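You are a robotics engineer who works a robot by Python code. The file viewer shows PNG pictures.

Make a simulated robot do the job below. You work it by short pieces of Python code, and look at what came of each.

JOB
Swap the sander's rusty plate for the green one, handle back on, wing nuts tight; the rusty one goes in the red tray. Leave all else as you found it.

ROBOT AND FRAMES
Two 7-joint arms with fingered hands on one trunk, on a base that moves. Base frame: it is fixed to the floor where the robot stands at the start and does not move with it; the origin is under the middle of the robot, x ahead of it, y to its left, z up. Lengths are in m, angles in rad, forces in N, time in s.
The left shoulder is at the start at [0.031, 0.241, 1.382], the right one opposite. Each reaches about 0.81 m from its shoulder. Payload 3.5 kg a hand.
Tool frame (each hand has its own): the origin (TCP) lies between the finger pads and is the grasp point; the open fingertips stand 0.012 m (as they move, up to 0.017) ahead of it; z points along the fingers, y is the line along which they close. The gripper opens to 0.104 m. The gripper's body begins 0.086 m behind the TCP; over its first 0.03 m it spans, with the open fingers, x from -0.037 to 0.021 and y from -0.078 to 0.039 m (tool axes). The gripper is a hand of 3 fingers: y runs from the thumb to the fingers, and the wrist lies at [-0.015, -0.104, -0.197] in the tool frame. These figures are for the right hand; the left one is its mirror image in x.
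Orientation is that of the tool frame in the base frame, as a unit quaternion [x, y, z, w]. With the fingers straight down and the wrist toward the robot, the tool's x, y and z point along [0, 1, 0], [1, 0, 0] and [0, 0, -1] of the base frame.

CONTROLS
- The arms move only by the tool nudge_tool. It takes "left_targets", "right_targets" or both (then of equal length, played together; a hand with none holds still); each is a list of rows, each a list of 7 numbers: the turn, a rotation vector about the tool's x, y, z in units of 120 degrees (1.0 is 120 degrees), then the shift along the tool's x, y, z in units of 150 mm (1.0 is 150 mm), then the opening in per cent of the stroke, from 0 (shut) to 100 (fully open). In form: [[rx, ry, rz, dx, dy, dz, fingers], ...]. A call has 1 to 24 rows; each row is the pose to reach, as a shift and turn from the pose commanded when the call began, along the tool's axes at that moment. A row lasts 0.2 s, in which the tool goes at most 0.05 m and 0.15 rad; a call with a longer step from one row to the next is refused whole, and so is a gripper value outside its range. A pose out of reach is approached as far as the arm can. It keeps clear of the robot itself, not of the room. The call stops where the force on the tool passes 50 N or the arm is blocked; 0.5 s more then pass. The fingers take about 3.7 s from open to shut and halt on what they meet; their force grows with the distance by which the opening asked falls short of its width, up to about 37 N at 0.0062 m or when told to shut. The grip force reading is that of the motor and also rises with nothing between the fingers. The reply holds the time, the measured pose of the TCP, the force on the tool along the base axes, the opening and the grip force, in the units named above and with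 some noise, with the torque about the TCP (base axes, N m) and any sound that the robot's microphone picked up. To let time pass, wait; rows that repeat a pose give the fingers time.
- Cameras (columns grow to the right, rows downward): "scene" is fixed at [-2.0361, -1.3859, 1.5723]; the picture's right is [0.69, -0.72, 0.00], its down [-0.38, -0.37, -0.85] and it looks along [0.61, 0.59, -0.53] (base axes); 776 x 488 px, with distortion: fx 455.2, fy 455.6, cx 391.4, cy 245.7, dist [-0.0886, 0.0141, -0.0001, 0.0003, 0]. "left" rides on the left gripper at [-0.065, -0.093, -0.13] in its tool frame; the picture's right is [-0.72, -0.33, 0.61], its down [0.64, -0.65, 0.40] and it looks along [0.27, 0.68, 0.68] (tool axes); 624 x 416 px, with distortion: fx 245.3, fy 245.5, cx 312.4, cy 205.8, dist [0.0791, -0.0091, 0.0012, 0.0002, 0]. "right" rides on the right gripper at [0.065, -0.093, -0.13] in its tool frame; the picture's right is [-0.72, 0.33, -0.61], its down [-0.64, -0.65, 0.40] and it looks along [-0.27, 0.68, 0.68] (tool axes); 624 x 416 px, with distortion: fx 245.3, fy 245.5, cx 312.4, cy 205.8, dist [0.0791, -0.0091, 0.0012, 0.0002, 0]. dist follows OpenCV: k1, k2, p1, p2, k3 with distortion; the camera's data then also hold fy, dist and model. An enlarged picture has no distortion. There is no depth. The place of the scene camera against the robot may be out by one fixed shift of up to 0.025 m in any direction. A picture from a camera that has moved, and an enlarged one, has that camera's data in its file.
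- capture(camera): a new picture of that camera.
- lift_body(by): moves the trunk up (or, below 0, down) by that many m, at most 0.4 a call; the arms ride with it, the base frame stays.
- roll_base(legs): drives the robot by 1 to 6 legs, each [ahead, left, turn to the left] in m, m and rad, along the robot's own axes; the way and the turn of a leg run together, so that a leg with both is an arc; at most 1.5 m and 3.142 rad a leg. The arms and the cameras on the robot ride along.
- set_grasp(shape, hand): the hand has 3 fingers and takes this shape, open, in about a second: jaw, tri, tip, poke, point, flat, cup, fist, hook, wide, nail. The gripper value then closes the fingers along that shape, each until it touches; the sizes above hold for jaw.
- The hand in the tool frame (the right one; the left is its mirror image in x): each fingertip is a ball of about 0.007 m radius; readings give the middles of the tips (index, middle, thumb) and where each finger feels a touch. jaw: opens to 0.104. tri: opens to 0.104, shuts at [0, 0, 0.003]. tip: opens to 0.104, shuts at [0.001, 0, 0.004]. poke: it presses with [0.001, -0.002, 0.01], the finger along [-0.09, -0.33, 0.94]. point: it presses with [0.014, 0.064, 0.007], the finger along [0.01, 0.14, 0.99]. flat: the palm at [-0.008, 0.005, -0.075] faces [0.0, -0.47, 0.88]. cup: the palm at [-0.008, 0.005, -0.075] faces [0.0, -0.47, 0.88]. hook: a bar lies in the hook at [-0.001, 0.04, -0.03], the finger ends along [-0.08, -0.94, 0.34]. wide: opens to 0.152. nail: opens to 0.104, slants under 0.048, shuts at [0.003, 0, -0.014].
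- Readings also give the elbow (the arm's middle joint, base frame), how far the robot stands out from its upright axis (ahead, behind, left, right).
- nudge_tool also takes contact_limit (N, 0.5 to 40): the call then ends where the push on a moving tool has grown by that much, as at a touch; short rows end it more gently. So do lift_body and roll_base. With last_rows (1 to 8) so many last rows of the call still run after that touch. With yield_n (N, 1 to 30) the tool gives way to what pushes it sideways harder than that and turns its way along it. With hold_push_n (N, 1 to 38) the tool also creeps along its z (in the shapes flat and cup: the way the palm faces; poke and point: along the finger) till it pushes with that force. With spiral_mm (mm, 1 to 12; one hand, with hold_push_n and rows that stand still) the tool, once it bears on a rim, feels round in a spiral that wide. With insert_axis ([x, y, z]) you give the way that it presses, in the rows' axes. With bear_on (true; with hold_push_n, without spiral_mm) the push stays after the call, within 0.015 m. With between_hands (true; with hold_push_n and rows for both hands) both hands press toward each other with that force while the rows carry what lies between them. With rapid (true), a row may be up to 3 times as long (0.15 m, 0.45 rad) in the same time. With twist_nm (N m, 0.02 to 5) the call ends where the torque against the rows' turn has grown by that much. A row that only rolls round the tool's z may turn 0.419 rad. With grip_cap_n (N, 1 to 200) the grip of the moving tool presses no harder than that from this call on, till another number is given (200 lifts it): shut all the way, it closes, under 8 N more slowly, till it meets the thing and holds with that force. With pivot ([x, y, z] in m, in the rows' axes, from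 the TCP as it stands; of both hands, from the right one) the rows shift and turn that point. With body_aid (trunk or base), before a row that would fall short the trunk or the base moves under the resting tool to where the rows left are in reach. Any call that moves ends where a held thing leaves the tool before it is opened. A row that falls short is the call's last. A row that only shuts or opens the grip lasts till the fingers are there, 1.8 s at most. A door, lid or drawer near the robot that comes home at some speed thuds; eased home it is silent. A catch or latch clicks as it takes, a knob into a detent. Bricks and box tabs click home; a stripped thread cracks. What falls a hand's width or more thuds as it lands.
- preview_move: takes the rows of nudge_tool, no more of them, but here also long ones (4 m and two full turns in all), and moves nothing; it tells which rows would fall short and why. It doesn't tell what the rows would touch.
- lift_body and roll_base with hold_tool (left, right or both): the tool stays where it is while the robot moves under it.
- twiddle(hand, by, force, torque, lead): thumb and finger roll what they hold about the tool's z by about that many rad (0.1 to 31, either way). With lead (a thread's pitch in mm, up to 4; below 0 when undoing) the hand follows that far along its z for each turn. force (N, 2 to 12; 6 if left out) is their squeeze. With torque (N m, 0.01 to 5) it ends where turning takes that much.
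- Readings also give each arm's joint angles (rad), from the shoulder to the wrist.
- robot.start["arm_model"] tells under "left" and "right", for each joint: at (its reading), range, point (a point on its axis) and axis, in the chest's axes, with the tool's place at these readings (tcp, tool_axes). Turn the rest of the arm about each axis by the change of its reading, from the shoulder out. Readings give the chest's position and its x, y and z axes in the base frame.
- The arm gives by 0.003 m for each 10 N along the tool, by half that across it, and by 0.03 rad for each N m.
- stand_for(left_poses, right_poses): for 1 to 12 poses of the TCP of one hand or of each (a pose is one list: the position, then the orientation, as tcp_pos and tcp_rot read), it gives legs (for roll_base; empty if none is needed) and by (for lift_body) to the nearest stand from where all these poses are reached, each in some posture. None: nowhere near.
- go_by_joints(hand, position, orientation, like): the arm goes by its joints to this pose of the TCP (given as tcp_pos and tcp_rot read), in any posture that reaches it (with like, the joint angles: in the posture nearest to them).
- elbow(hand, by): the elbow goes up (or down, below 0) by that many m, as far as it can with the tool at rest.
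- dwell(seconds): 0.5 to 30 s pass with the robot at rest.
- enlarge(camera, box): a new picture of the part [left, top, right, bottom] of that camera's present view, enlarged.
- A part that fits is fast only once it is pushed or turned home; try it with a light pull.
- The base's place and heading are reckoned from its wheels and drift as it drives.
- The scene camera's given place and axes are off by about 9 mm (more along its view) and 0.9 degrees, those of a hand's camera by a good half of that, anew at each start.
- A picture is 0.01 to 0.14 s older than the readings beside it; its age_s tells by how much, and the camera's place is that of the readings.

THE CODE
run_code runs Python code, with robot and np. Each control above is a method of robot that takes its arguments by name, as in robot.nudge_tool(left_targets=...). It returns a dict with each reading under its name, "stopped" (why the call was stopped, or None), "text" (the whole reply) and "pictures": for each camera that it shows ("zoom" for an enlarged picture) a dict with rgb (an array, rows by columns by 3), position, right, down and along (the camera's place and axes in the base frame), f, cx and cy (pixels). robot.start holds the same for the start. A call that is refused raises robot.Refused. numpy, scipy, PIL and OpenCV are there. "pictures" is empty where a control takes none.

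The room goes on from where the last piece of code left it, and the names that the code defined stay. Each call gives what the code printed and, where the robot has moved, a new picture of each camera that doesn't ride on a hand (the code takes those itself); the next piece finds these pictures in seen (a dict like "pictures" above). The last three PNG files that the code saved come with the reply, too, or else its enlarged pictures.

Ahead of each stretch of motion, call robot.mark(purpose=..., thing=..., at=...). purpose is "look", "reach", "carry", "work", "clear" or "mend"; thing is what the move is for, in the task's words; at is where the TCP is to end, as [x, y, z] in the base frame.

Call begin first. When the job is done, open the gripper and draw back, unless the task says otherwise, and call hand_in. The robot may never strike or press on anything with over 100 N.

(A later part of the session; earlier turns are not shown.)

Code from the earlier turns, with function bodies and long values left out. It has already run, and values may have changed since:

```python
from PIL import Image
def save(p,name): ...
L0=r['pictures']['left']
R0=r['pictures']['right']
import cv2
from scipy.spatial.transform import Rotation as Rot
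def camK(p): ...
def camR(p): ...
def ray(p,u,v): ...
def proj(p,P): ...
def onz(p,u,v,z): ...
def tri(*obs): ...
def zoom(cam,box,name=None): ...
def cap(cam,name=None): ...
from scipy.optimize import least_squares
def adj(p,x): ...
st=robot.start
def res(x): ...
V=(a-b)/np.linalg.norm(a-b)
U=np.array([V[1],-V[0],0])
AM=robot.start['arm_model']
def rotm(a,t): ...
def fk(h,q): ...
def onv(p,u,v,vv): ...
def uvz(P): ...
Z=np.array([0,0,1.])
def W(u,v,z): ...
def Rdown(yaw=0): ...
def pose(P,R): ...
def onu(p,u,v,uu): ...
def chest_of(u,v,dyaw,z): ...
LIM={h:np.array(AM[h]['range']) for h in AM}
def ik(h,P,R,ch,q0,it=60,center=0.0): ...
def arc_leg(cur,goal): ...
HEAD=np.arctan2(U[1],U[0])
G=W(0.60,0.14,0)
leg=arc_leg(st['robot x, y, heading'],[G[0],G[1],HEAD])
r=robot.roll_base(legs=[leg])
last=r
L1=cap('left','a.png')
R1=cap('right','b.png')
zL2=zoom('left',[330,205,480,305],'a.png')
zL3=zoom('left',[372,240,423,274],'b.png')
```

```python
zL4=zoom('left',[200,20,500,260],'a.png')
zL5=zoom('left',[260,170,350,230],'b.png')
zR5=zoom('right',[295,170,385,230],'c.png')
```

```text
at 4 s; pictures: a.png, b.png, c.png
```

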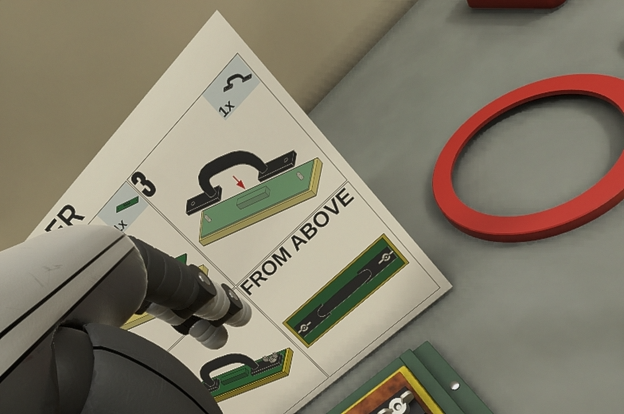

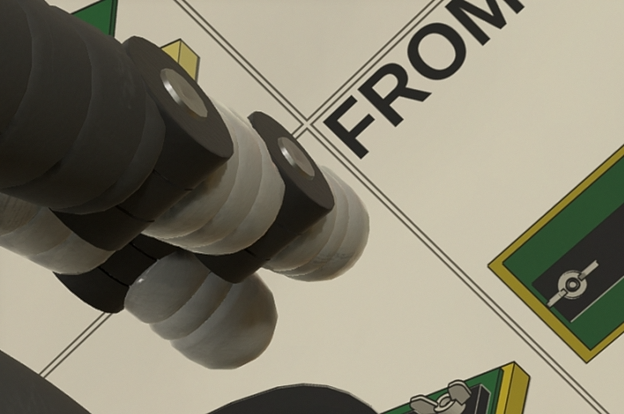

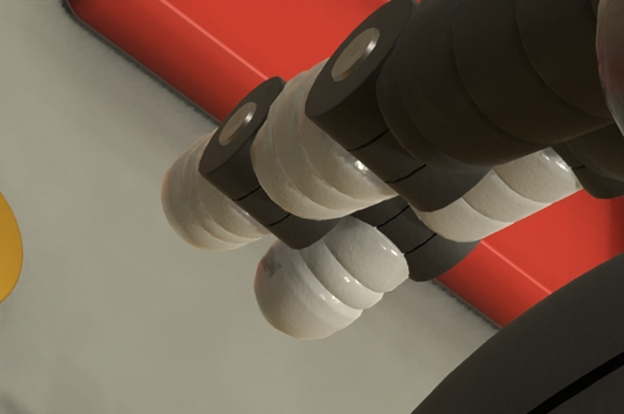

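```python
def Rq(q): return Rot.from_quat(q).as_matrix()
def zoom(cam,box,name=None):
    r=robot.enlarge(camera=cam,box=[int(round(b)) for b in box]); p=r['pictures']['zoom']; p['cam']=cam; p['rd']={k:v for k,v in r.items() if k not in('pictures','text')}
    if name: save(p,name)
    return p
def cap(cam,name=None):
    r=robot.capture(camera=cam); p=r['pictures'][cam]; p['cam']=cam; p['rd']={k:v for k,v in r.items() if k not in('pictures','text')}
    if name: save(p,name)
    return p
for i in range(3):
    p=cap('right'); print(p['position'],p['right'],p['along'],p['rd'].keys() if i==0 else '')
for h,p,rd in (('left',L0,st),('right',R0,st),('left',L1,last),('right',R1,last)):
    R=Rq(rd[h+'_tcp_rot']); print(h,R.T@(p['position']-rd[h+'_tcp_pos']),(R.T@camR(p)).T.ravel())
zL6=zoom('left',[320,330,410,390]); zR6=zoom('right',[220,325,310,385])
def circ(img,p,P,rad,col=(0,255,0)):
    o=np.array(p['position']);w=(P-o)/np.linalg.norm(P-o);a=np.cross(w,[0.3,0.5,0.8]);a/=np.linalg.norm(a);b=np.cross(w,a)
    t=np.linspace(0,2*np.pi,60);px=proj(p,P+rad*(np.outer(np.cos(t),a)+np.outer(np.sin(t),b)))
    cv2.polylines(img,[np.round(px*16).astype(np.int32)],True,col,1,cv2.LINE_AA,4)
ims=[]
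for h,p in (('left',zL5),('left',zL6),('right',zR5),('right',zR6)):
    im=p['rgb'].copy();R=Rq(last[h+'_tcp_rot'])
    for t in last[h+'_fingertips']:
        P=last[h+'_tcp_pos']+R@np.array(t); circ(im,p,P,0.007)
    ims.append(im)
Image.fromarray(np.vstack([np.hstack(ims[:2]),np.hstack(ims[2:])])).save('a.png')
```

```text
[ 0.367  -0.7909  1.2039] [-0.3607 -0.7009  0.6154] [ 0.212  -0.7041 -0.6776] dict_keys(['stopped', 'taken'])
[ 0.367  -0.7909  1.2039] [-0.3607 -0.7009  0.6154] [ 0.212  -0.7041 -0.6776] 
[ 0.367  -0.7909  1.2039] [-0.3607 -0.7009  0.6154] [ 0.212  -0.7041 -0.6776] 
left [-0.0661 -0.0937 -0.1293] [-0.7183 -0.3273  0.6139  0.6414 -0.6533  0.4022  0.2694  0.6827  0.6792]
right [ 0.0637 -0.0935 -0.1293] [-0.7195  0.326  -0.6132 -0.6407 -0.6524  0.4048 -0.2681  0.6841  0.6783]
left [-0.0668 -0.0917 -0.1289] [-0.7209 -0.324   0.6126  0.6386 -0.6541  0.4054  0.2694  0.6835  0.6785]
right [ 0.0619 -0.0951 -0.1281] [-0.7167  0.328  -0.6154 -0.6436 -0.651   0.4026 -0.2685  0.6846  0.6777]
at 4 s; pictures: a.png
```

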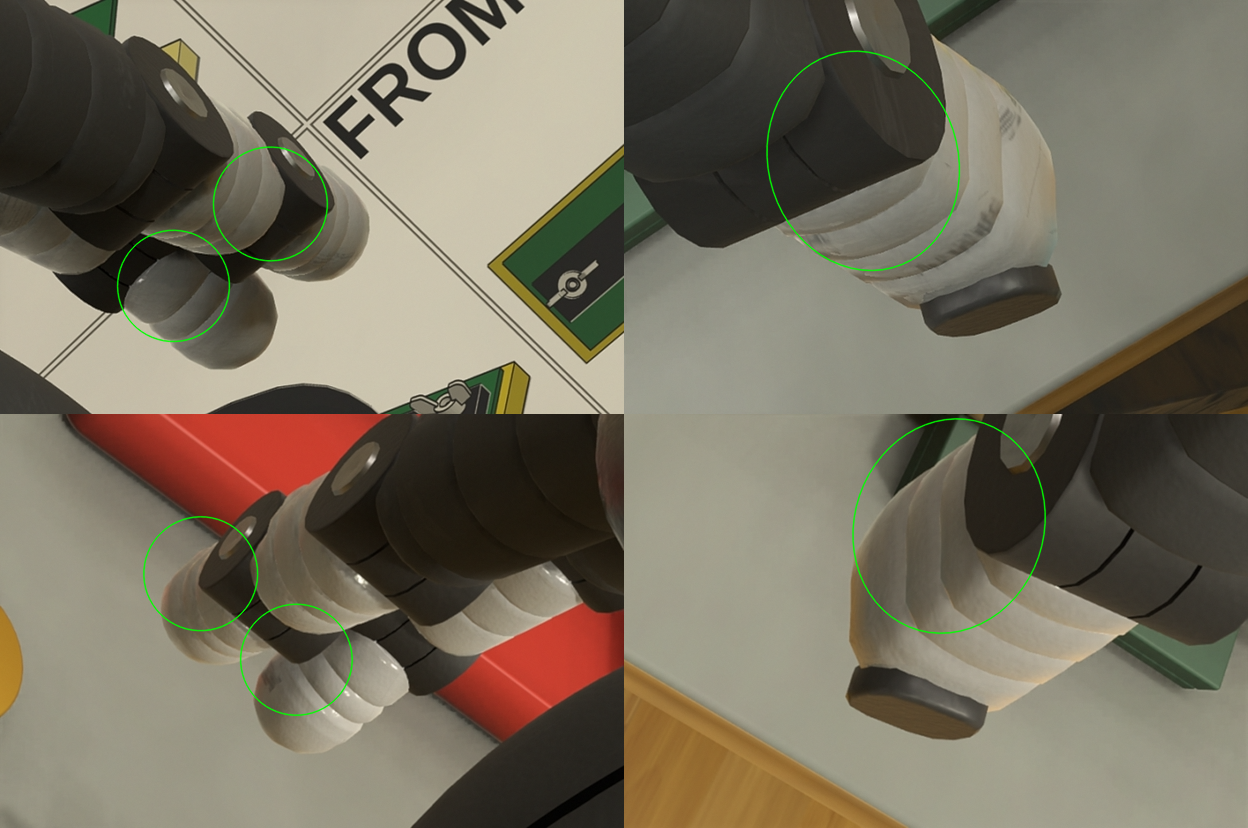

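```python
import time
t0=time.time()
MP={'right':np.array([0.0649,-0.0934,-0.1296]),'left':np.array([-0.0649,-0.0934,-0.1296])}
_m=np.array([[-0.7189,0.3263,-0.6138],[-0.6411,-0.6527,0.4038],[-0.2688,0.6837,0.6784]]).T
_u,_,_v=np.linalg.svd(_m);_m=_u@_v
MR={'right':_m,'left':np.diag([-1,1,1])@_m@np.diag([-1,1,1])}
def tool_of(p,h=None):
    h=h or p['cam']; R=camR(p)@MR[h].T; return np.array(p['position'])-R@MP[h],R
def mosaic(cam,n=4):
    out=[]
    for j in range(n):
        for i in range(n):
            out.append(zoom(cam,[624*i/n,416*j/n,624*(i+1)/n,416*(j+1)/n]))
    return out
VIEWS=[mosaic('left'),mosaic('right')]
print(time.time()-t0,[round(p['f']) for p in VIEWS[0]],VIEWS[0][0]['rd'],VIEWS[1][-1]['rd'])
print(VIEWS[0][0]['position'],VIEWS[0][-1]['position'],L1['position'])
for h,p in(('left',L1),('right',R1)):
    P,R=tool_of(p,h); print(P,last[h+'_tcp_pos'],Rot.from_matrix(R).as_quat())
    pp,RR,_,_=fk(h,last[h+'_joint angles']);C=np.array(last['chest axes']).T;print(C@pp+last['chest position'])
def rect(pics,O,ex,ey,w,h,res,fix=None):
    xs_,ys_=np.meshgrid(np.arange(w),np.arange(h));P=O+res*(xs_[...,None]*ex+ys_[...,None]*ey)
    out=np.zeros((h,w,3),np.uint8)
    for p in pics:
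        q=fix(p) if fix else p
        Q=(P-q['position'])@camR(q);mx=(q['f']*Q[...,0]/Q[...,2]+q['cx']).astype(np.float32);my=(q['f']*Q[...,1]/Q[...,2]+q['cy']).astype(np.float32)
        H_,W_=p['rgb'].shape[:2];ok=(Q[...,2]>0)&(mx>=0)&(mx<=W_-1)&(my>=0)&(my<=H_-1)
        if ok.any(): out[ok]=cv2.remap(p['rgb'],mx,my,cv2.INTER_LINEAR)[ok]
    return out
a=rect(VIEWS[0],W(1.55,0.5,0.85),-V,-U,1100,700,0.001); b=rect(VIEWS[1],W(1.55,0.5,0.85),-V,-U,1100,700,0.001)
Image.fromarray(a).save('a.png');Image.fromarray(b).save('b.png')
```

```text
12.481633186340332 [1016, 1019, 1020, 1016, 1014, 989, 989, 1015, 1014, 991, 991, 1014, 1019, 1022, 1022, 1019] {'stopped': None, '4.14 times; it has an f, cx and cy of its own': ''} {'stopped': None, '4.16 times; it has an f, cx and cy of its own': ''}
[ 0.5577 -0.6433  1.2231] [ 0.5577 -0.6433  1.2231] [ 0.5577 -0.6433  1.2231]
[ 0.6664 -0.6765  1.0934] [0.6669, -0.6741, 1.0942] [ 0.9446  0.3283 -0.0008  0.0006]
[ 0.6672 -0.6747  1.0951]
[ 0.3738 -0.9046  1.0745] [0.3771, -0.9039, 1.0758] [ 0.9446  0.3282 -0.001   0.0005]
[ 0.3775 -0.9039  1.0768]
at 4 s; pictures: a.png, b.png
```

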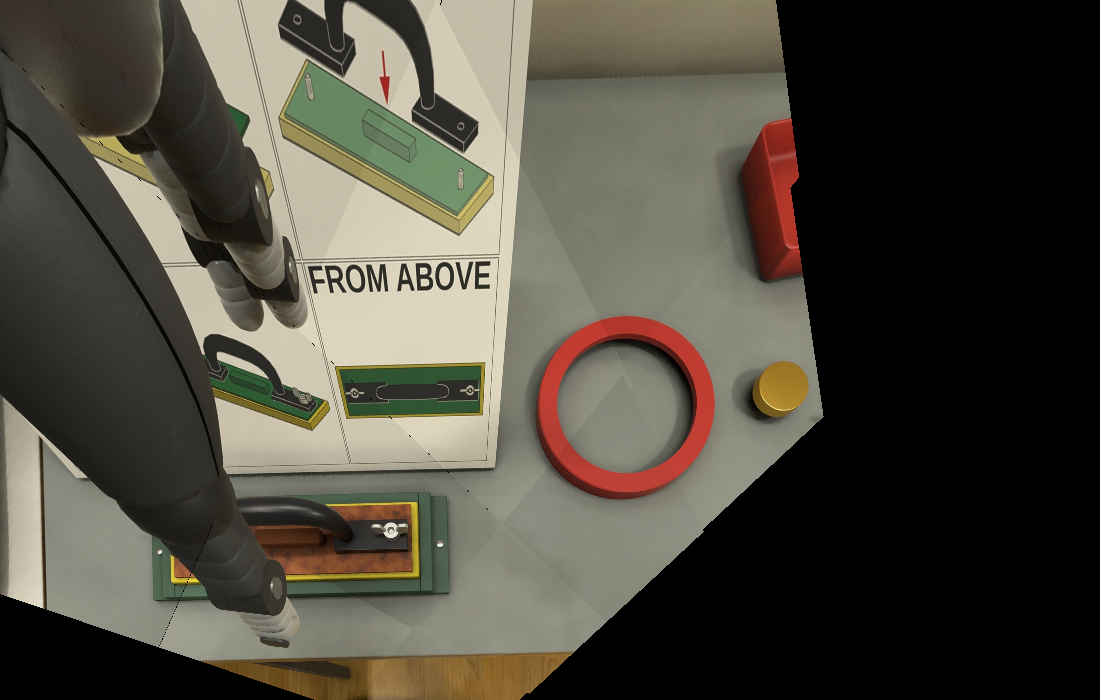

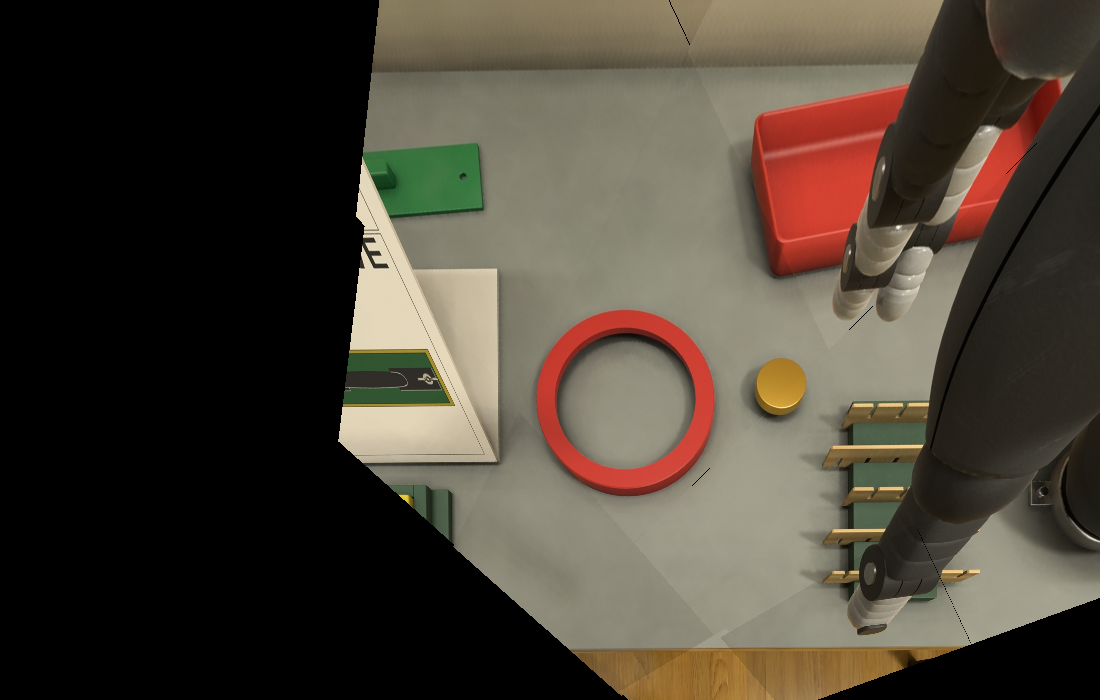

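```python
from scipy.interpolate import CubicSpline,PchipInterpolator
OPEN={'left':100.,'right':100.}
def cur(h): return np.array(last[h+'_tcp_pos']),Rq(last[h+'_tcp_rot'])
def row(P0,R0_,P,R,o): return [float(x) for x in list(Rot.from_matrix(R0_.T@R).as_rotvec()/np.radians(120))+list(R0_.T@(P-P0)/0.15)]+[float(np.clip(o,0,100))]
def curve(P0,R0_,o0,wps):
    Ps=np.array([P0]+[w[0] for w in wps]);rv=np.array([np.zeros(3)]+[Rot.from_matrix(R0_.T@w[1]).as_rotvec() for w in wps]);os_=[o0]+[w[2] for w in wps]
    d=np.maximum(np.maximum(np.linalg.norm(np.diff(Ps,axis=0),axis=1)/0.05,np.linalg.norm(np.diff(rv,axis=0),axis=1)/0.15),1e-3);s=np.r_[0,np.cumsum(d)]
    f=PchipInterpolator(s/s[-1],np.c_[Ps,rv,os_])
    def g(t):
        x=f(t);return x[:3],R0_@Rot.from_rotvec(x[3:6]).as_matrix(),x[6]
    return g,s[-1]
def ease(n):
    w=np.ones(n)
    if n>=3: w[0]=w[-1]=0.5
    if n>=7: w[0]=w[-1]=0.35;w[1]=w[-2]=0.75
    return np.cumsum(w)/w.sum()
def mkrows(n=None,speed=0.65,base={},**hands):
    cs={h:curve(*base.get(h,cur(h)),OPEN[h],w) for h,w in hands.items()}
    n=n or int(min(24,max(2,np.ceil(max(c[1] for c in cs.values())/speed)+1)))
    return {h+'_targets':[row(*base.get(h,cur(h)),*cs[h][0](t)) for t in ease(n)] for h in hands}
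def yaw_of(R): return float(np.arctan2(R[:,1]@V,R[:,1]@U))
def show(r,hs=('left','right')):
    print('t',r['clock'],'stopped',r['stopped'],{k:v for k,v in r.items() if k not in st},'base',r['robot x, y, heading'],'chest',r['chest position'])
    for h in hs:
        R=Rq(r[h+'_tcp_rot']);print(' ',h,uvz(r[h+'_tcp_pos']),'yaw %.1f'%np.degrees(yaw_of(R)),'z',uvz(R[:,2]).round(3),'F',uvz(r[h+'_force']).round(1),'M',uvz(r[h+'_moment']).round(2),'w',r[h+'_gripper_width'],'g',r[h+'_grasp_force'],'\n    tips',r[h+'_fingertips'],'q',r[h+'_joint angles'],'elb',uvz(r[h+'_elbow']).round(2))
def nudge(rows,quiet=False,**kw):
    global last
    last=robot.nudge_tool(**rows,**kw);hs=[k.split('_')[0] for k in rows]
    for h in hs: OPEN[h]=rows[h+'_targets'][-1][6]
    if not quiet: show(last,hs)
    return last
def mark(p,t,P): robot.mark(purpose=p,thing=t,at=[float(x) for x in P])
rows=mkrows(n=13,left=[(W(1.0,0.32,0.975),Rdown(),45)],right=[(W(1.005,0.10,0.96),Rdown(),35)])
print(robot.preview_move(**rows)['text'])
mark('reach','wing nuts',W(1.005,0.10,0.96))
nudge(rows)
L2=cap('left','a.png');R2=cap('right','b.png')
for p in (L2,R2): print(uvz(tool_of(p)[0]),np.degrees(yaw_of(tool_of(p)[1])),uvz(tool_of(p)[1][:,2]))
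VIEWS+=[mosaic('left'),mosaic('right')]
```

```text
every row is in reach
left fingertips at the last pose, as now bent (base frame): [[0.895, -0.646, 0.972], [0.909, -0.637, 0.971], [0.828, -0.55, 0.973]]
right fingertips at the last pose, as now bent (base frame): [[0.733, -0.776, 0.956], [0.72, -0.787, 0.955], [0.656, -0.687, 0.957]]
t 6.7 stopped None {"left joints allow a turn about the tool's z of": [4.014, -1.222], "right joints allow a turn about the tool's z of": [0.873, -3.84]} base [0.4683, -0.3854, -0.905] chest [0.4774, -0.3966, 1.3832]
  left [1.0016 0.3187 0.9737] yaw 0.1 z [-0.002  0.001 -1.   ] F [-0.2 -0.2  0.1] M [-0.01 -0.01 -0.01] w 0.0433 g 0.1 
    tips [[-0.0055, 0.0248, 0.0036], [0.0102, 0.0279, 0.0029], [-0.0013, -0.0267, 0.0027]] q [0.187, 0.527, -0.611, 2.066, 0.103, -1.367, 0.75] elb [0.69 0.51 1.12]
  right [1.0048 0.0994 0.9601] yaw 0.0 z [-0.001 -0.004 -1.   ] F [-0.6 -0.3 -0.1] M [ 0.03 -0.01 -0.04] w 0.033 g 0.0 
    tips [[0.0055, 0.0185, 0.002], [-0.0111, 0.0214, 0.0026], [0.0015, -0.0181, 0.0011]] q [0.41, 0.232, -0.983, 1.827, -0.098, -1.497, 1.011] elb [ 0.76 -0.15  1.11]
[1.0016 0.3192 0.9753] 0.004499963295839508 [-0.0008  0.0007 -1.    ]
[1.0043 0.0984 0.9599] 0.005189452898355312 [-0.0015 -0.0031 -1.    ]
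at 7 s; pictures: scene, a.png, b.png
```

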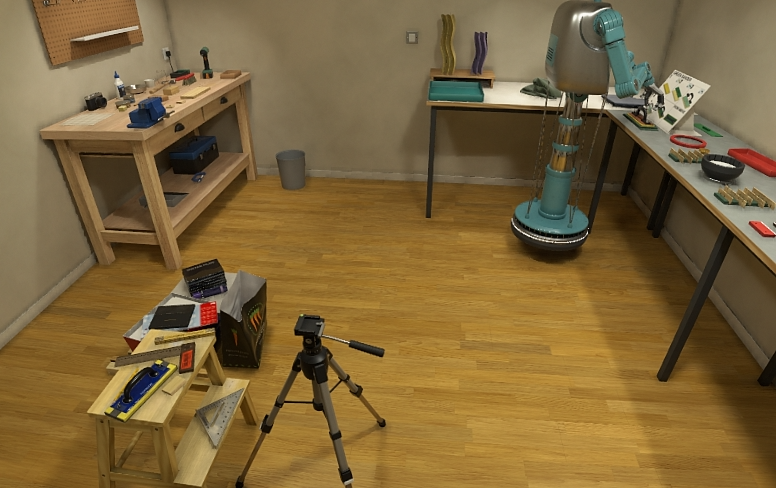

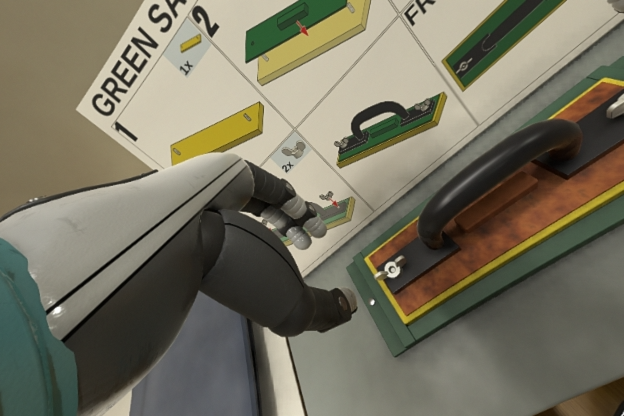

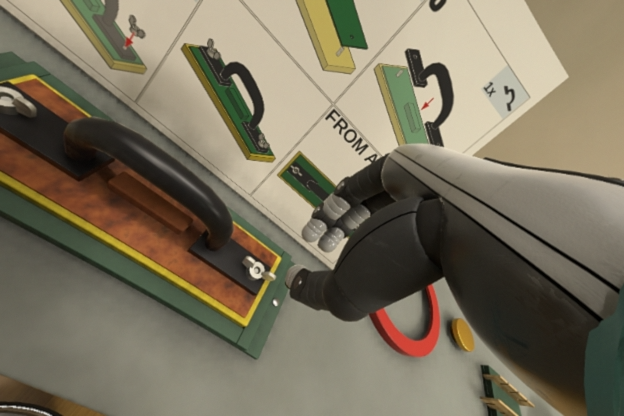

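```python
SL=np.cos(np.radians(60))*U+np.sin(np.radians(60))*Z
PL_card=(W(1.087,0.45,0.852)+0.32*SL,-V,-SL,1150,830,0.0004)
PL_plate=(W(1.07,0.37,0.872),-V,-U,1360,520,0.00025)
cs=[rect(v,*PL_card) for v in VIEWS]; ps=[rect(v,*PL_plate) for v in VIEWS]
Image.fromarray(np.vstack([np.hstack(cs[:2]),np.hstack(cs[2:])])).resize((1380,996)).save('a.png')
Image.fromarray(np.vstack([ps[0],ps[2],ps[3]])).save('b.png')
def zat(cam,P,w=104,name=None,full=None):
    full=full or cap(cam); x,y=proj(fix(full),P)[0]; h=w*2/3
    x=np.clip(x,w/2,624-w/2);y=np.clip(y,h/2,416-h/2)
    return zoom(cam,[x-w/2,y-h/2,x+w/2,y+h/2],name)
nL=zoom('left',[362,248,422,288]);nR=zoom('right',[228,250,288,290]);fL=zoom('left',[260,195,350,255]);fR=zoom('right',[285,195,375,255])
Image.fromarray(np.vstack([np.hstack([nL['rgb'],nR['rgb']]),np.hstack([fL['rgb'],fR['rgb']])])).save('c.png')
RD2=last
```

```text
at 7 s; pictures: a.png, b.png, c.png
```

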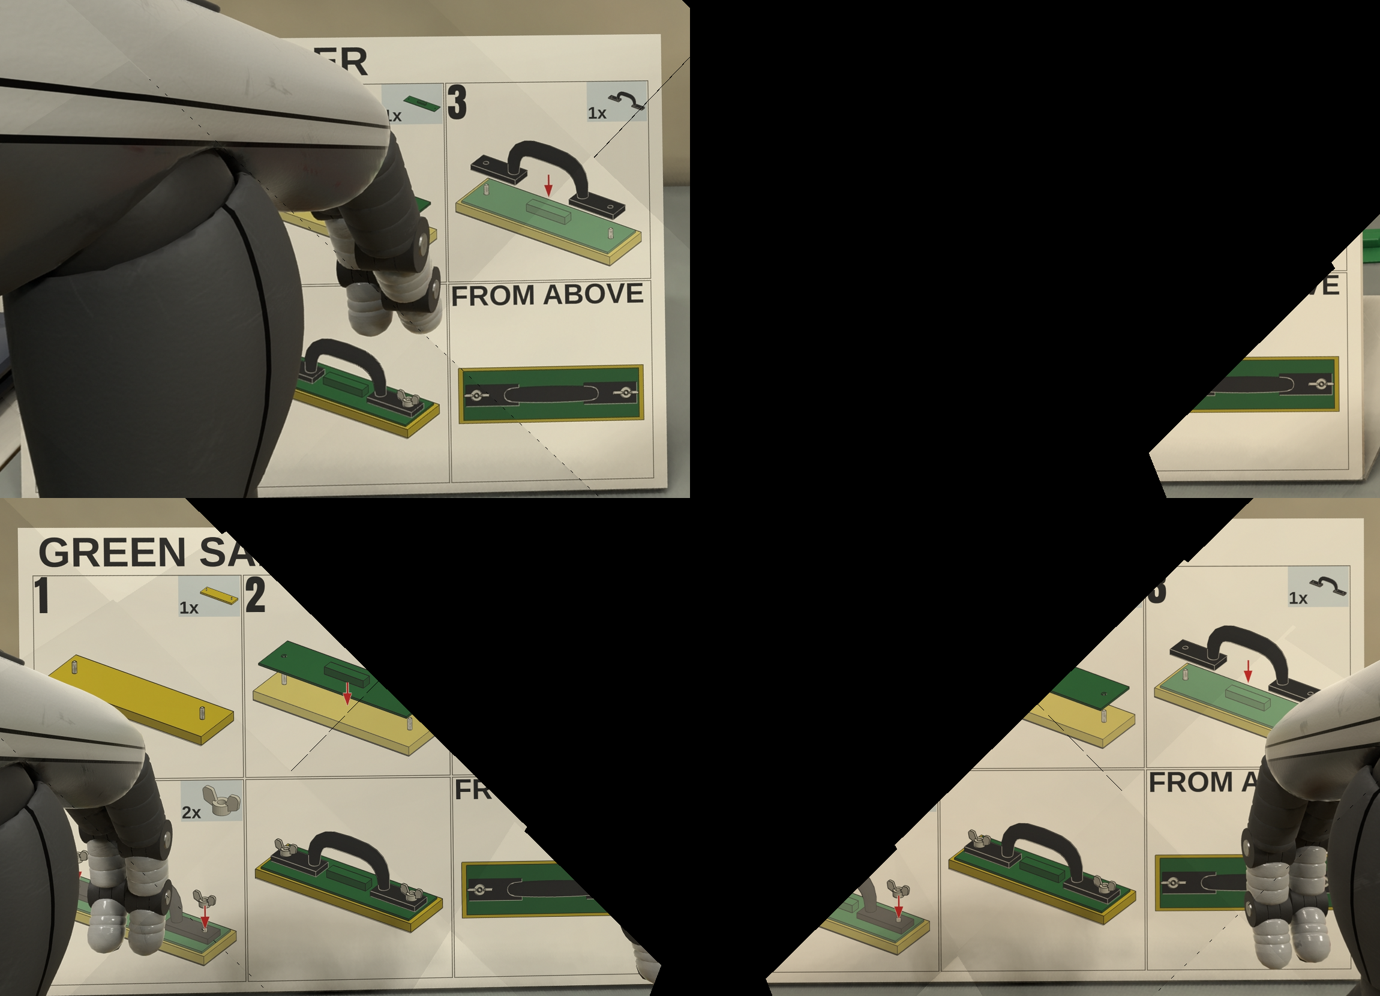

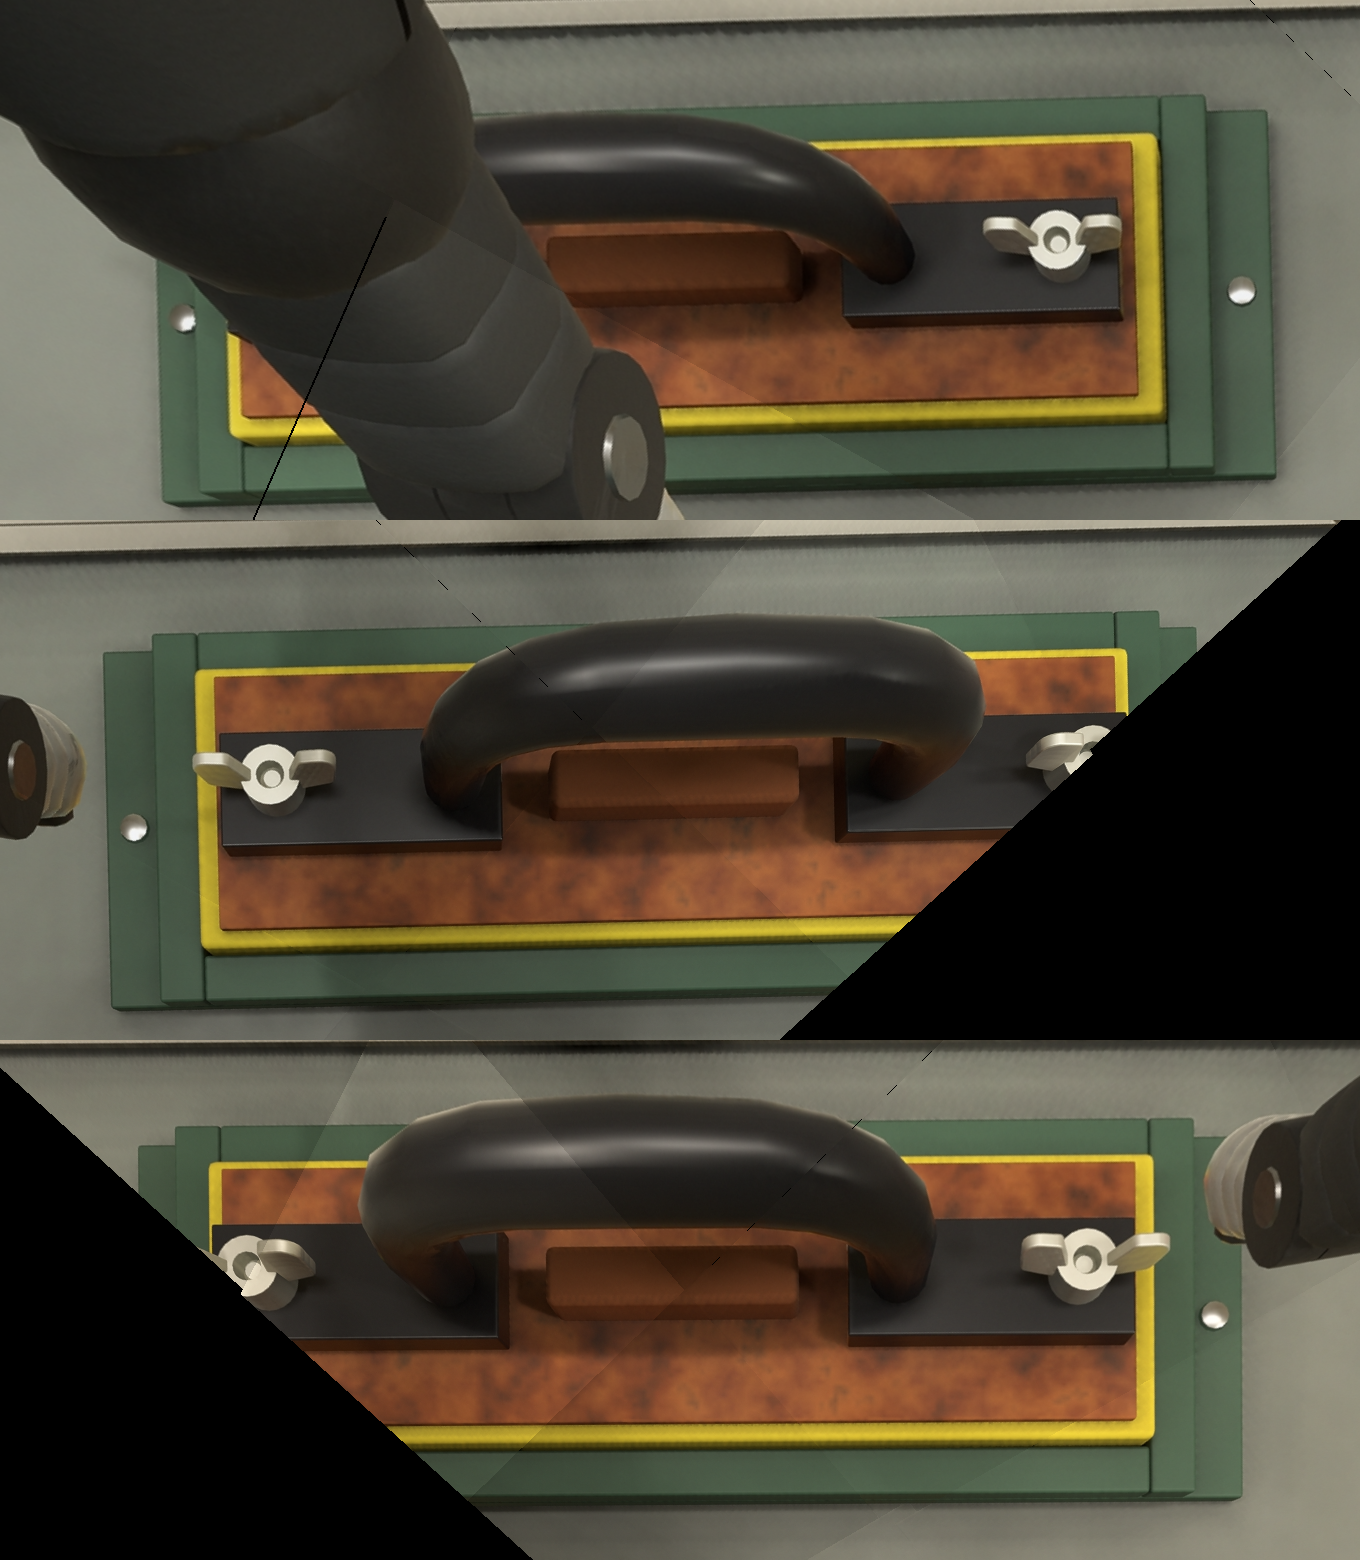

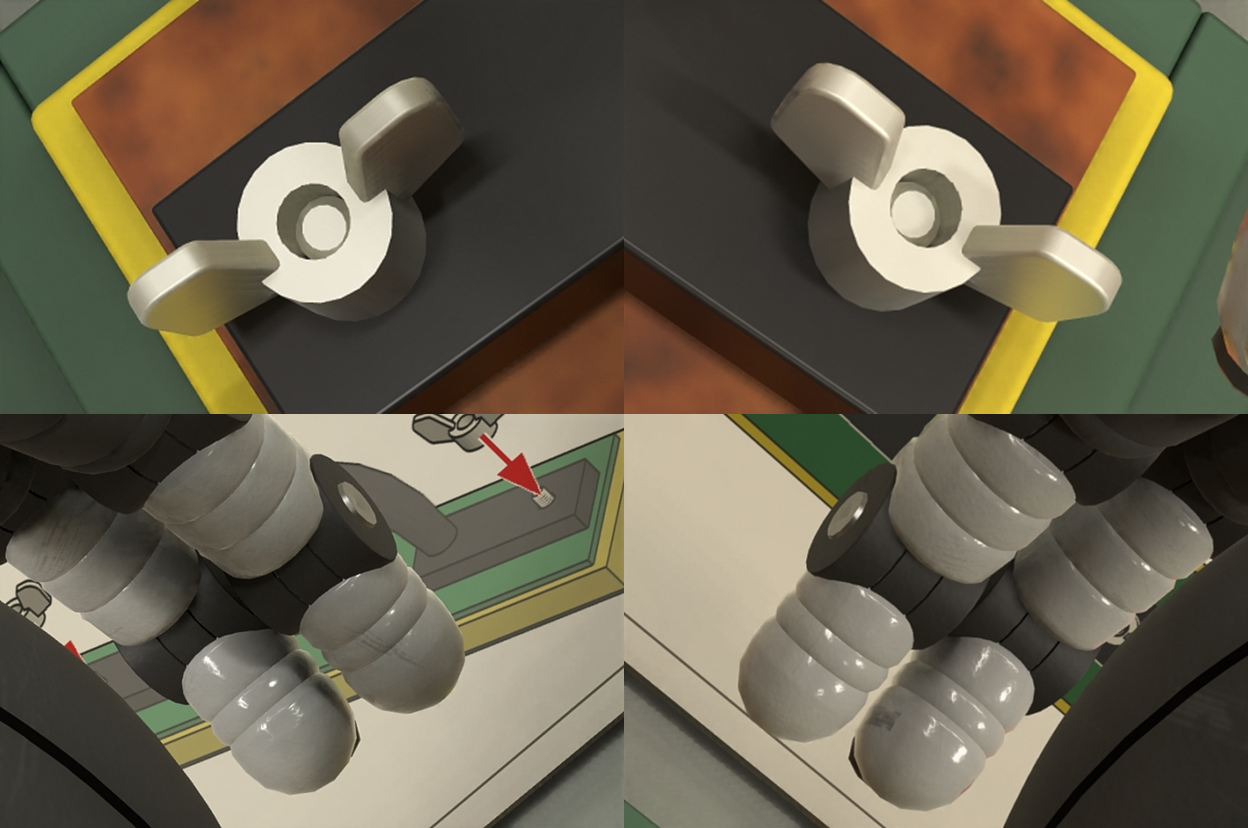

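```python
CAL={'left':np.zeros(6),'right':np.zeros(6)}
def fixx(p,x,h=None):
    h=h or p['cam']; P,R=tool_of(p,h); q=dict(p); C=R@Rot.from_rotvec(x[:3]).as_matrix()@MR[h]
    q['right'],q['down'],q['along']=C.T; q['position']=P+R@(MP[h]+x[3:6]); return q
def fix(p): return fixx(p,CAL[p['cam']])
def plray(view,PL,xy):
    p=view[0];xy=np.atleast_2d(xy);P=PL[0]+PL[5]*(xy[:,:1]*PL[1]+xy[:,1:]*PL[2]);Q=(P-p['position'])@camR(p);return Q/np.linalg.norm(Q,axis=1)[:,None]
sift=cv2.SIFT_create(contrastThreshold=0.012)
def feats(im):
    g=cv2.cvtColor(im,cv2.COLOR_RGB2GRAY);m=cv2.erode((im.sum(2)>0).astype(np.uint8),np.ones((15,15)));k,d=sift.detectAndCompute(g,m);return np.array([x.pt for x in k])-0.25,d
def match(f1,f2,maxd=60,th=1.0):
    m=cv2.BFMatcher().knnMatch(f1[1],f2[1],k=2);g=[a for a,b in m if a.distance<0.75*b.distance and np.linalg.norm(f1[0][a.queryIdx]-f2[0][a.trainIdx])<maxd]
    if len(g)<8: return None
    A=f1[0][[a.queryIdx for a in g]];B=f2[0][[a.trainIdx for a in g]];H,ok=cv2.findHomography(A,B,cv2.RANSAC,th);ok=ok.ravel()>0
    return (A[ok],B[ok]) if ok.sum()>=8 else None
PAIRS=[]
for pi,(PL,ims) in enumerate(((PL_card,cs),(PL_plate,ps))):
    fs=[feats(i) for i in ims]
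    for i in range(4):
        for j in range(i+1,4):
            if pi==1 and 1 in(i,j): continue
            m=match(fs[i],fs[j])
            if m is None: continue
            if pi==1:
                c=ims[i][m[0][:,1].astype(int),m[0][:,0].astype(int)].astype(int);ok=(c[:,0]>1.4*c[:,1])&(m[0][:,1]>320)|(c[:,0]>1.4*c[:,1])&(m[0][:,1]<200);m=(m[0][ok],m[1][ok])
            print(pi,i,j,len(m[0]));PAIRS.append((pi,i,j,plray(VIEWS[i],PL,m[0]),plray(VIEWS[j],PL,m[1])))
def fitcirc(pts):
    pts=np.array(pts,float);s=np.linalg.lstsq(np.c_[2*pts,np.ones(len(pts))],(pts**2).sum(1),rcond=None)[0];return s[:2],np.sqrt(s[2]+s[0]**2+s[1]**2)
def cray(p,px):
    px=np.atleast_2d(px).astype(float);Q=np.c_[(px[:,0]-p['cx'])/p['f'],(px[:,1]-p['cy'])/p['f'],np.ones(len(px))];return Q/np.linalg.norm(Q,axis=1)[:,None]
TIPOBS=[('left',st['left_fingertips'][0],cray(zL5,[(363,199),(369,230),(360,257),(340,276),(315,281)])),
('left',st['left_fingertips'][1],cray(zL5,[(273,293),(277,320),(268,346),(245,365),(215,369),(190,361)])),
('right',st['right_fingertips'][0],cray(zR5,[(168,170),(162,198),(171,226),(192,245),(218,250)])),
('right',st['right_fingertips'][1],cray(zR5,[(258,263),(254,290),(264,317),(287,335),(315,339),(340,330)])),
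('left',RD2['left_fingertips'][0],cray(fL,[(462,222),(464,252),(452,279),(430,294),(403,299),(375,290)])),
('left',RD2['left_fingertips'][1],cray(fL,[(353,300),(355,331),(344,357),(322,375),(293,380),(262,371)])),
('right',RD2['right_fingertips'][0],cray(fR,[(118,247),(115,279),(127,306),(152,324),(181,328),(210,318)])),
('right',RD2['right_fingertips'][1],cray(fR,[(232,316),(231,347),(243,374),(268,392),(297,396),(326,386)]))]
def bares(x,verbose=False):
    cal={'left':x[:6],'right':x[6:12]};r=[x[0:3]/0.007,x[3:6]/0.004,x[6:9]/0.007,x[9:12]/0.004]
    cams=[]
    for i,v in enumerate(VIEWS):
        d=x[19+6*i:25+6*i];q=adj(fixx(v[0],cal[v[0]['cam']]),d);cams.append((q['position'],camR(q)));r+=[d[:3]/0.001,d[3:]/0.0004]
    e=[]
    for pi,i,j,A,B in PAIRS:
        PL=(PL_card,PL_plate)[pi];pl=x[12+3*pi:15+3*pi];n=np.cross(PL[2],PL[1]);O=PL[0]+PL[5]*(PL[3]*PL[1]+PL[4]*PL[2])/2+n*pl[0];n=n+pl[1]*PL[1]+pl[2]*PL[2]
        X=[]
        for k,Q in((i,A),(j,B)):
            w=Q@cams[k][1].T;X.append(cams[k][0]+w*(((O-cams[k][0])@n)/(w@n))[:,None])
        r.append((X[0]-X[1]).ravel()/0.0003);e.append(np.sqrt(((X[0]-X[1])**2).sum(1).mean()))
    r.append(x[16:18]/0.001)
    te=[]
    for h,t,Q in TIPOBS:
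        w=Q@(Rot.from_rotvec(cal[h][:3]).as_matrix()@MR[h]).T;d=np.array(t)-MP[h]-cal[h][3:];te.append(np.linalg.norm(np.cross(w,d),axis=1)-0.007-x[18])
    te=np.concatenate(te);r+=[te/0.0003,[x[18]/0.0003]]
    if verbose: print('pair rms mm',np.array(e)*1e3,'tip',te.std()*1e3)
    return np.concatenate(r)
s=least_squares(bares,np.zeros(19+6*len(VIEWS)),loss='soft_l1',x_scale=0.001);bares(s.x,True)
sd=np.sqrt(np.diag(np.linalg.inv(s.jac.T@s.jac)))
print(s.x[:12].reshape(2,6),sd[:12].reshape(2,6),s.x[12:19],sd[12:19],s.x[19:].reshape(-1,6),sep='\n')
CAL={'left':s.x[:6].copy(),'right':s.x[6:12].copy()};BX=s.x.copy()
```

```text
0 0 1 30
0 0 2 49
0 0 3 150
0 2 3 85
1 0 2 9
1 0 3 15
1 2 3 22
pair rms mm [0.0944 0.127  0.115  0.1179 0.1268 0.1425 0.1426] tip 0.5830353035104292
[[ 0.0017  0.008   0.0079 -0.0006  0.0035 -0.0056]
 [ 0.0035  0.0081 -0.0093 -0.0011  0.0012 -0.0008]]
[[0.0029 0.0018 0.0023 0.0006 0.0007 0.0007]
 [0.003  0.0017 0.002  0.0005 0.0007 0.0008]]
[ 0.006   0.0135  0.0013  0.001   0.0008 -0.0001 -0.0001]
[0.0012 0.0024 0.0032 0.001  0.0013 0.001  0.0002]
[[ 0.0005 -0.0003 -0.0009 -0.0002  0.0002  0.0003]
 [ 0.     -0.0006  0.      0.0001 -0.      0.0001]
 [-0.0005  0.0013  0.0006 -0.0001 -0.001  -0.0006]
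 [-0.0001 -0.      0.0003  0.0001  0.0002 -0.    ]]
at 7 s; pictures: none, as the robot has not moved
```

```python
zL5['cam']='left';zR5['cam']='right';zL3['cam']='left';zL2['cam']='left'
ims=[]
for p,rd in ((zL5,st),(fL,RD2),(zL6,st),(zR5,st),(fR,RD2),(zR6,st)):
    im=p['rgb'].copy();P,R=tool_of(p);h=p['cam']
    for t in rd[h+'_fingertips']: circ(im,fix(p),P+R@np.array(t),0.007)
    ims.append(im)
Image.fromarray(np.vstack([np.hstack(ims[:3]),np.hstack(ims[3:])])).save('a.png')
def vcam(i): return adj(fix(VIEWS[i][0]),BX[19+6*i:25+6*i])
def tripl(*obs):
    o=[]
    for i,x,y in obs:
        q=vcam(i);Q=plray(VIEWS[i],PL_plate,np.array([x,y-{0:0,2:520,3:1040}[i]],float))[0];o.append((q,q['f']*Q[0]/Q[2]+q['cx'],q['f']*Q[1]/Q[2]+q['cy']))
    X,e=tri(*o);return uvz(X),np.round(np.array(e)*1e3,2)
for n,o in dict(hubR=[(0,1056.5,239),(3,1084,1257)],hubL=[(2,269.5,773),(3,248,1265)],studR=[(0,1059,243),(3,1081,1264)],
 footRn=[(0,843,316),(2,847,831),(3,850,1334)],footRe=[(0,1119,309),(3,1134,1332)],footLn=[(2,502,839),(3,498,1338)],footLf=[(2,219,733),(3,212,1225)],
 plateR=[(0,1138,394),(3,1136,1419)],plateRf=[(0,1132,142),(2,1114,656),(3,1135,1161)],plateLf=[(2,214,677),(3,221,1169)],
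 rib=[(2,796,747),(3,797,1247)],ribL=[(2,556,752),(3,547,1249)],wingR=[(0,1110,216),(3,1159,1236)],wingRi=[(0,994,219),(3,1034,1236),(2,1050,736)],screw=[(0,1241,290),(3,1214,1315)],basecorner=[(0,1276,478),(3,1240,1500)]).items(): print(n,*tripl(*o))
```

```text
hubR [1.0092 0.1053 0.8873] [0.18 0.18]
hubL [1.0059 0.2997 0.8886] [0.06 0.06]
studR [1.0092 0.1051 0.8844] [0.09 0.09]
footRn [0.9937 0.1596 0.8806] [0.15 0.11 0.24]
footRe [0.9948 0.0911 0.8802] [0.08 0.08]
footLn [0.9924 0.2443 0.8806] [0.12 0.12]
footLf [1.019  0.3137 0.881 ] [0.08 0.08]
plateR [0.9764 0.0875 0.8718] [0.01 0.01]
plateRf [1.0405 0.0885 0.8721] [0.14 0.06 0.19]
plateLf [1.0367 0.3168 0.8737] [0.03 0.03]
rib [1.0142 0.1723 0.8813] [0.09 0.09]
ribL [1.0119 0.2313 0.8846] [0.07 0.07]
wingR [1.0103 0.0911 0.8957] [0.15 0.15]
wingRi [1.0103 0.1188 0.8949] [0.19 0.15 0.29]
screw [1.0089 0.0616 0.8563] [0.03 0.03]
basecorner [0.96   0.0528 0.8534] [0.1 0.1]
at 7 s; pictures: a.png
```

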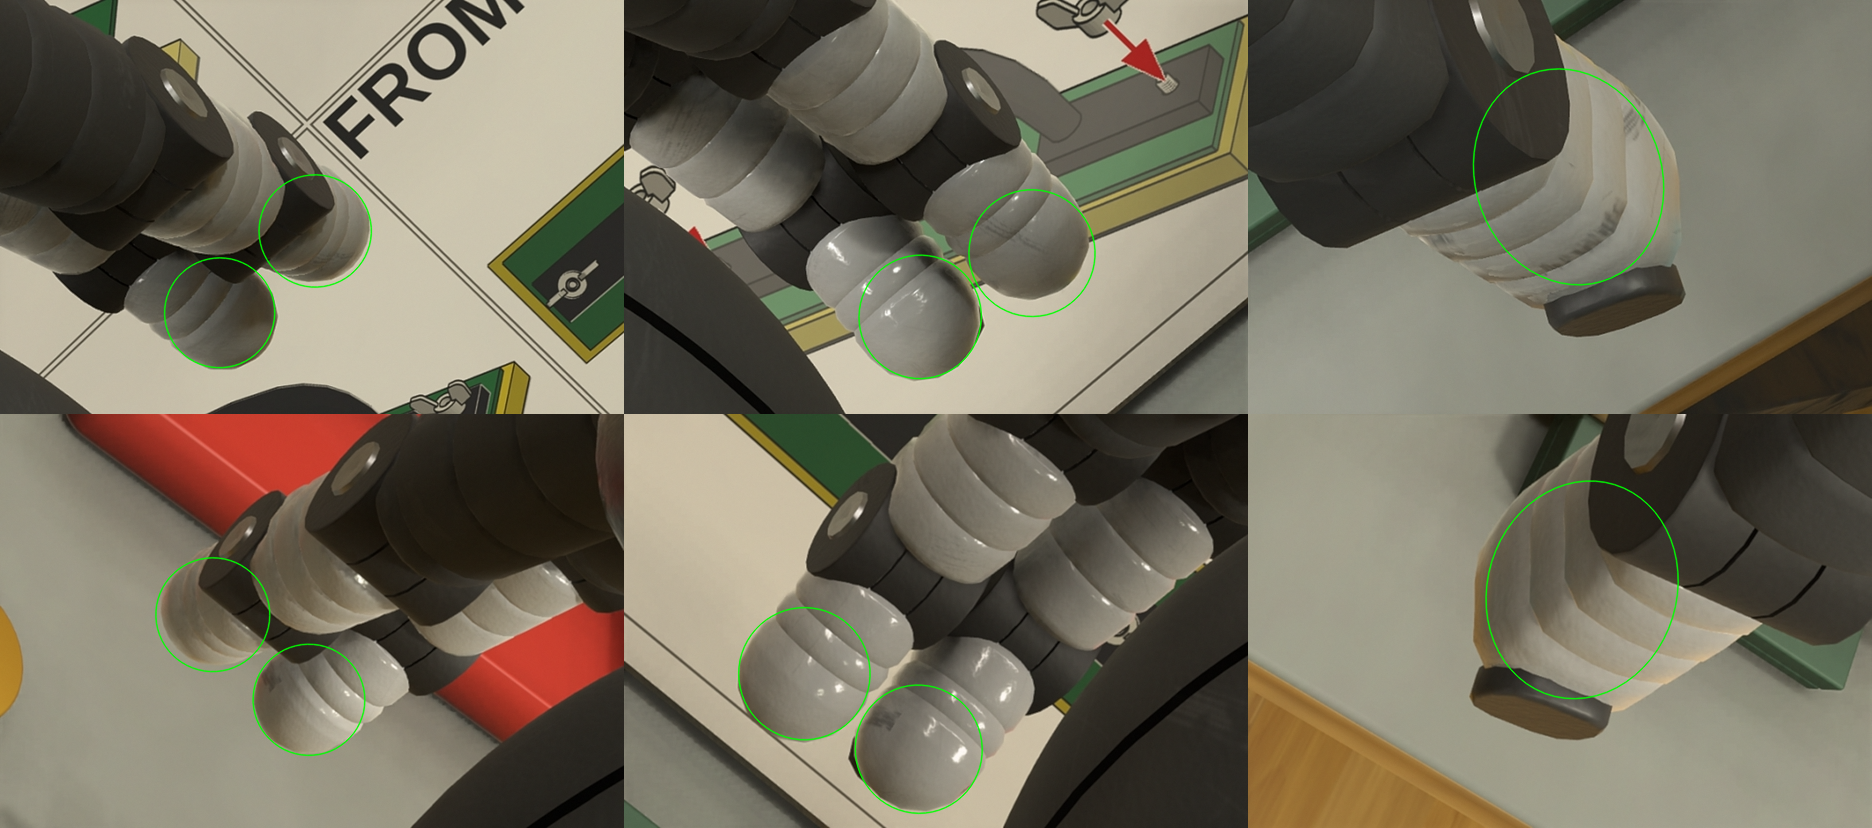

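```python
del TIPOBS[4]
s=least_squares(bares,BX,loss='soft_l1',x_scale=0.001);bares(s.x,True);print(s.x[:12].reshape(2,6),s.x[12:19],s.x[19:].reshape(-1,6),sep='\n')
CAL={'left':s.x[:6].copy(),'right':s.x[6:12].copy()};BX=s.x.copy()
print(tripl((0,1056.5,239),(3,1084,1257)),tripl((2,269.5,773),(3,248,1265)),tripl((0,843,316),(2,847,831),(3,850,1334)))
def shape(h,sh):
    global last
    last=robot.set_grasp(shape=sh,hand=h);OPEN[h]=100.;show(last,[h])
mark('reach','right wing nut',W(1.009,0.105,0.892))
shape('right','tip')
R3=cap('right','a.png')
zoom('scene',[610,60,700,135],'b.png')
```

```text
pair rms mm [0.0948 0.1276 0.115  0.1181 0.1328 0.1427 0.1418] tip 0.38942269821839787
[[ 0.0025  0.0079  0.0075 -0.0007  0.0039 -0.0056]
 [ 0.0041  0.0081 -0.0094 -0.0012  0.0014 -0.0007]]
[ 0.0057  0.0137  0.0006  0.0009  0.0008 -0.0001 -0.0001]
[[ 0.0006 -0.0003 -0.001  -0.0003  0.0003  0.0003]
 [-0.0001 -0.0008 -0.      0.0002 -0.      0.0001]
 [-0.0005  0.0013  0.0004 -0.0001 -0.0007 -0.0007]
 [-0.      0.      0.0005  0.0002  0.0002  0.    ]]
(array([1.0093, 0.1053, 0.8871]), array([0.18, 0.18])) (array([1.006 , 0.2998, 0.8884]), array([0.06, 0.06])) (array([0.9938, 0.1596, 0.8804]), array([0.15, 0.11, 0.24]))
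t 7.6 stopped None {} base [0.4683, -0.3854, -0.905] chest [0.4775, -0.3966, 1.3832]
  right [1.0045 0.0991 0.9599] yaw 0.0 z [-0.001 -0.002 -1.   ] F [-0.1  0.6  0.1] M [ 0.01  0.01 -0.02] w 0.0912 g 0.1 
    tips [[-0.0008, 0.0585, 0.0024], [-0.0085, -0.0036, -0.0446], [0.0, -0.0591, 0.0022]] q [0.41, 0.234, -0.981, 1.829, -0.096, -1.496, 1.011] elb [ 0.76 -0.15  1.11]
at 8 s; pictures: scene, a.png, b.png
```

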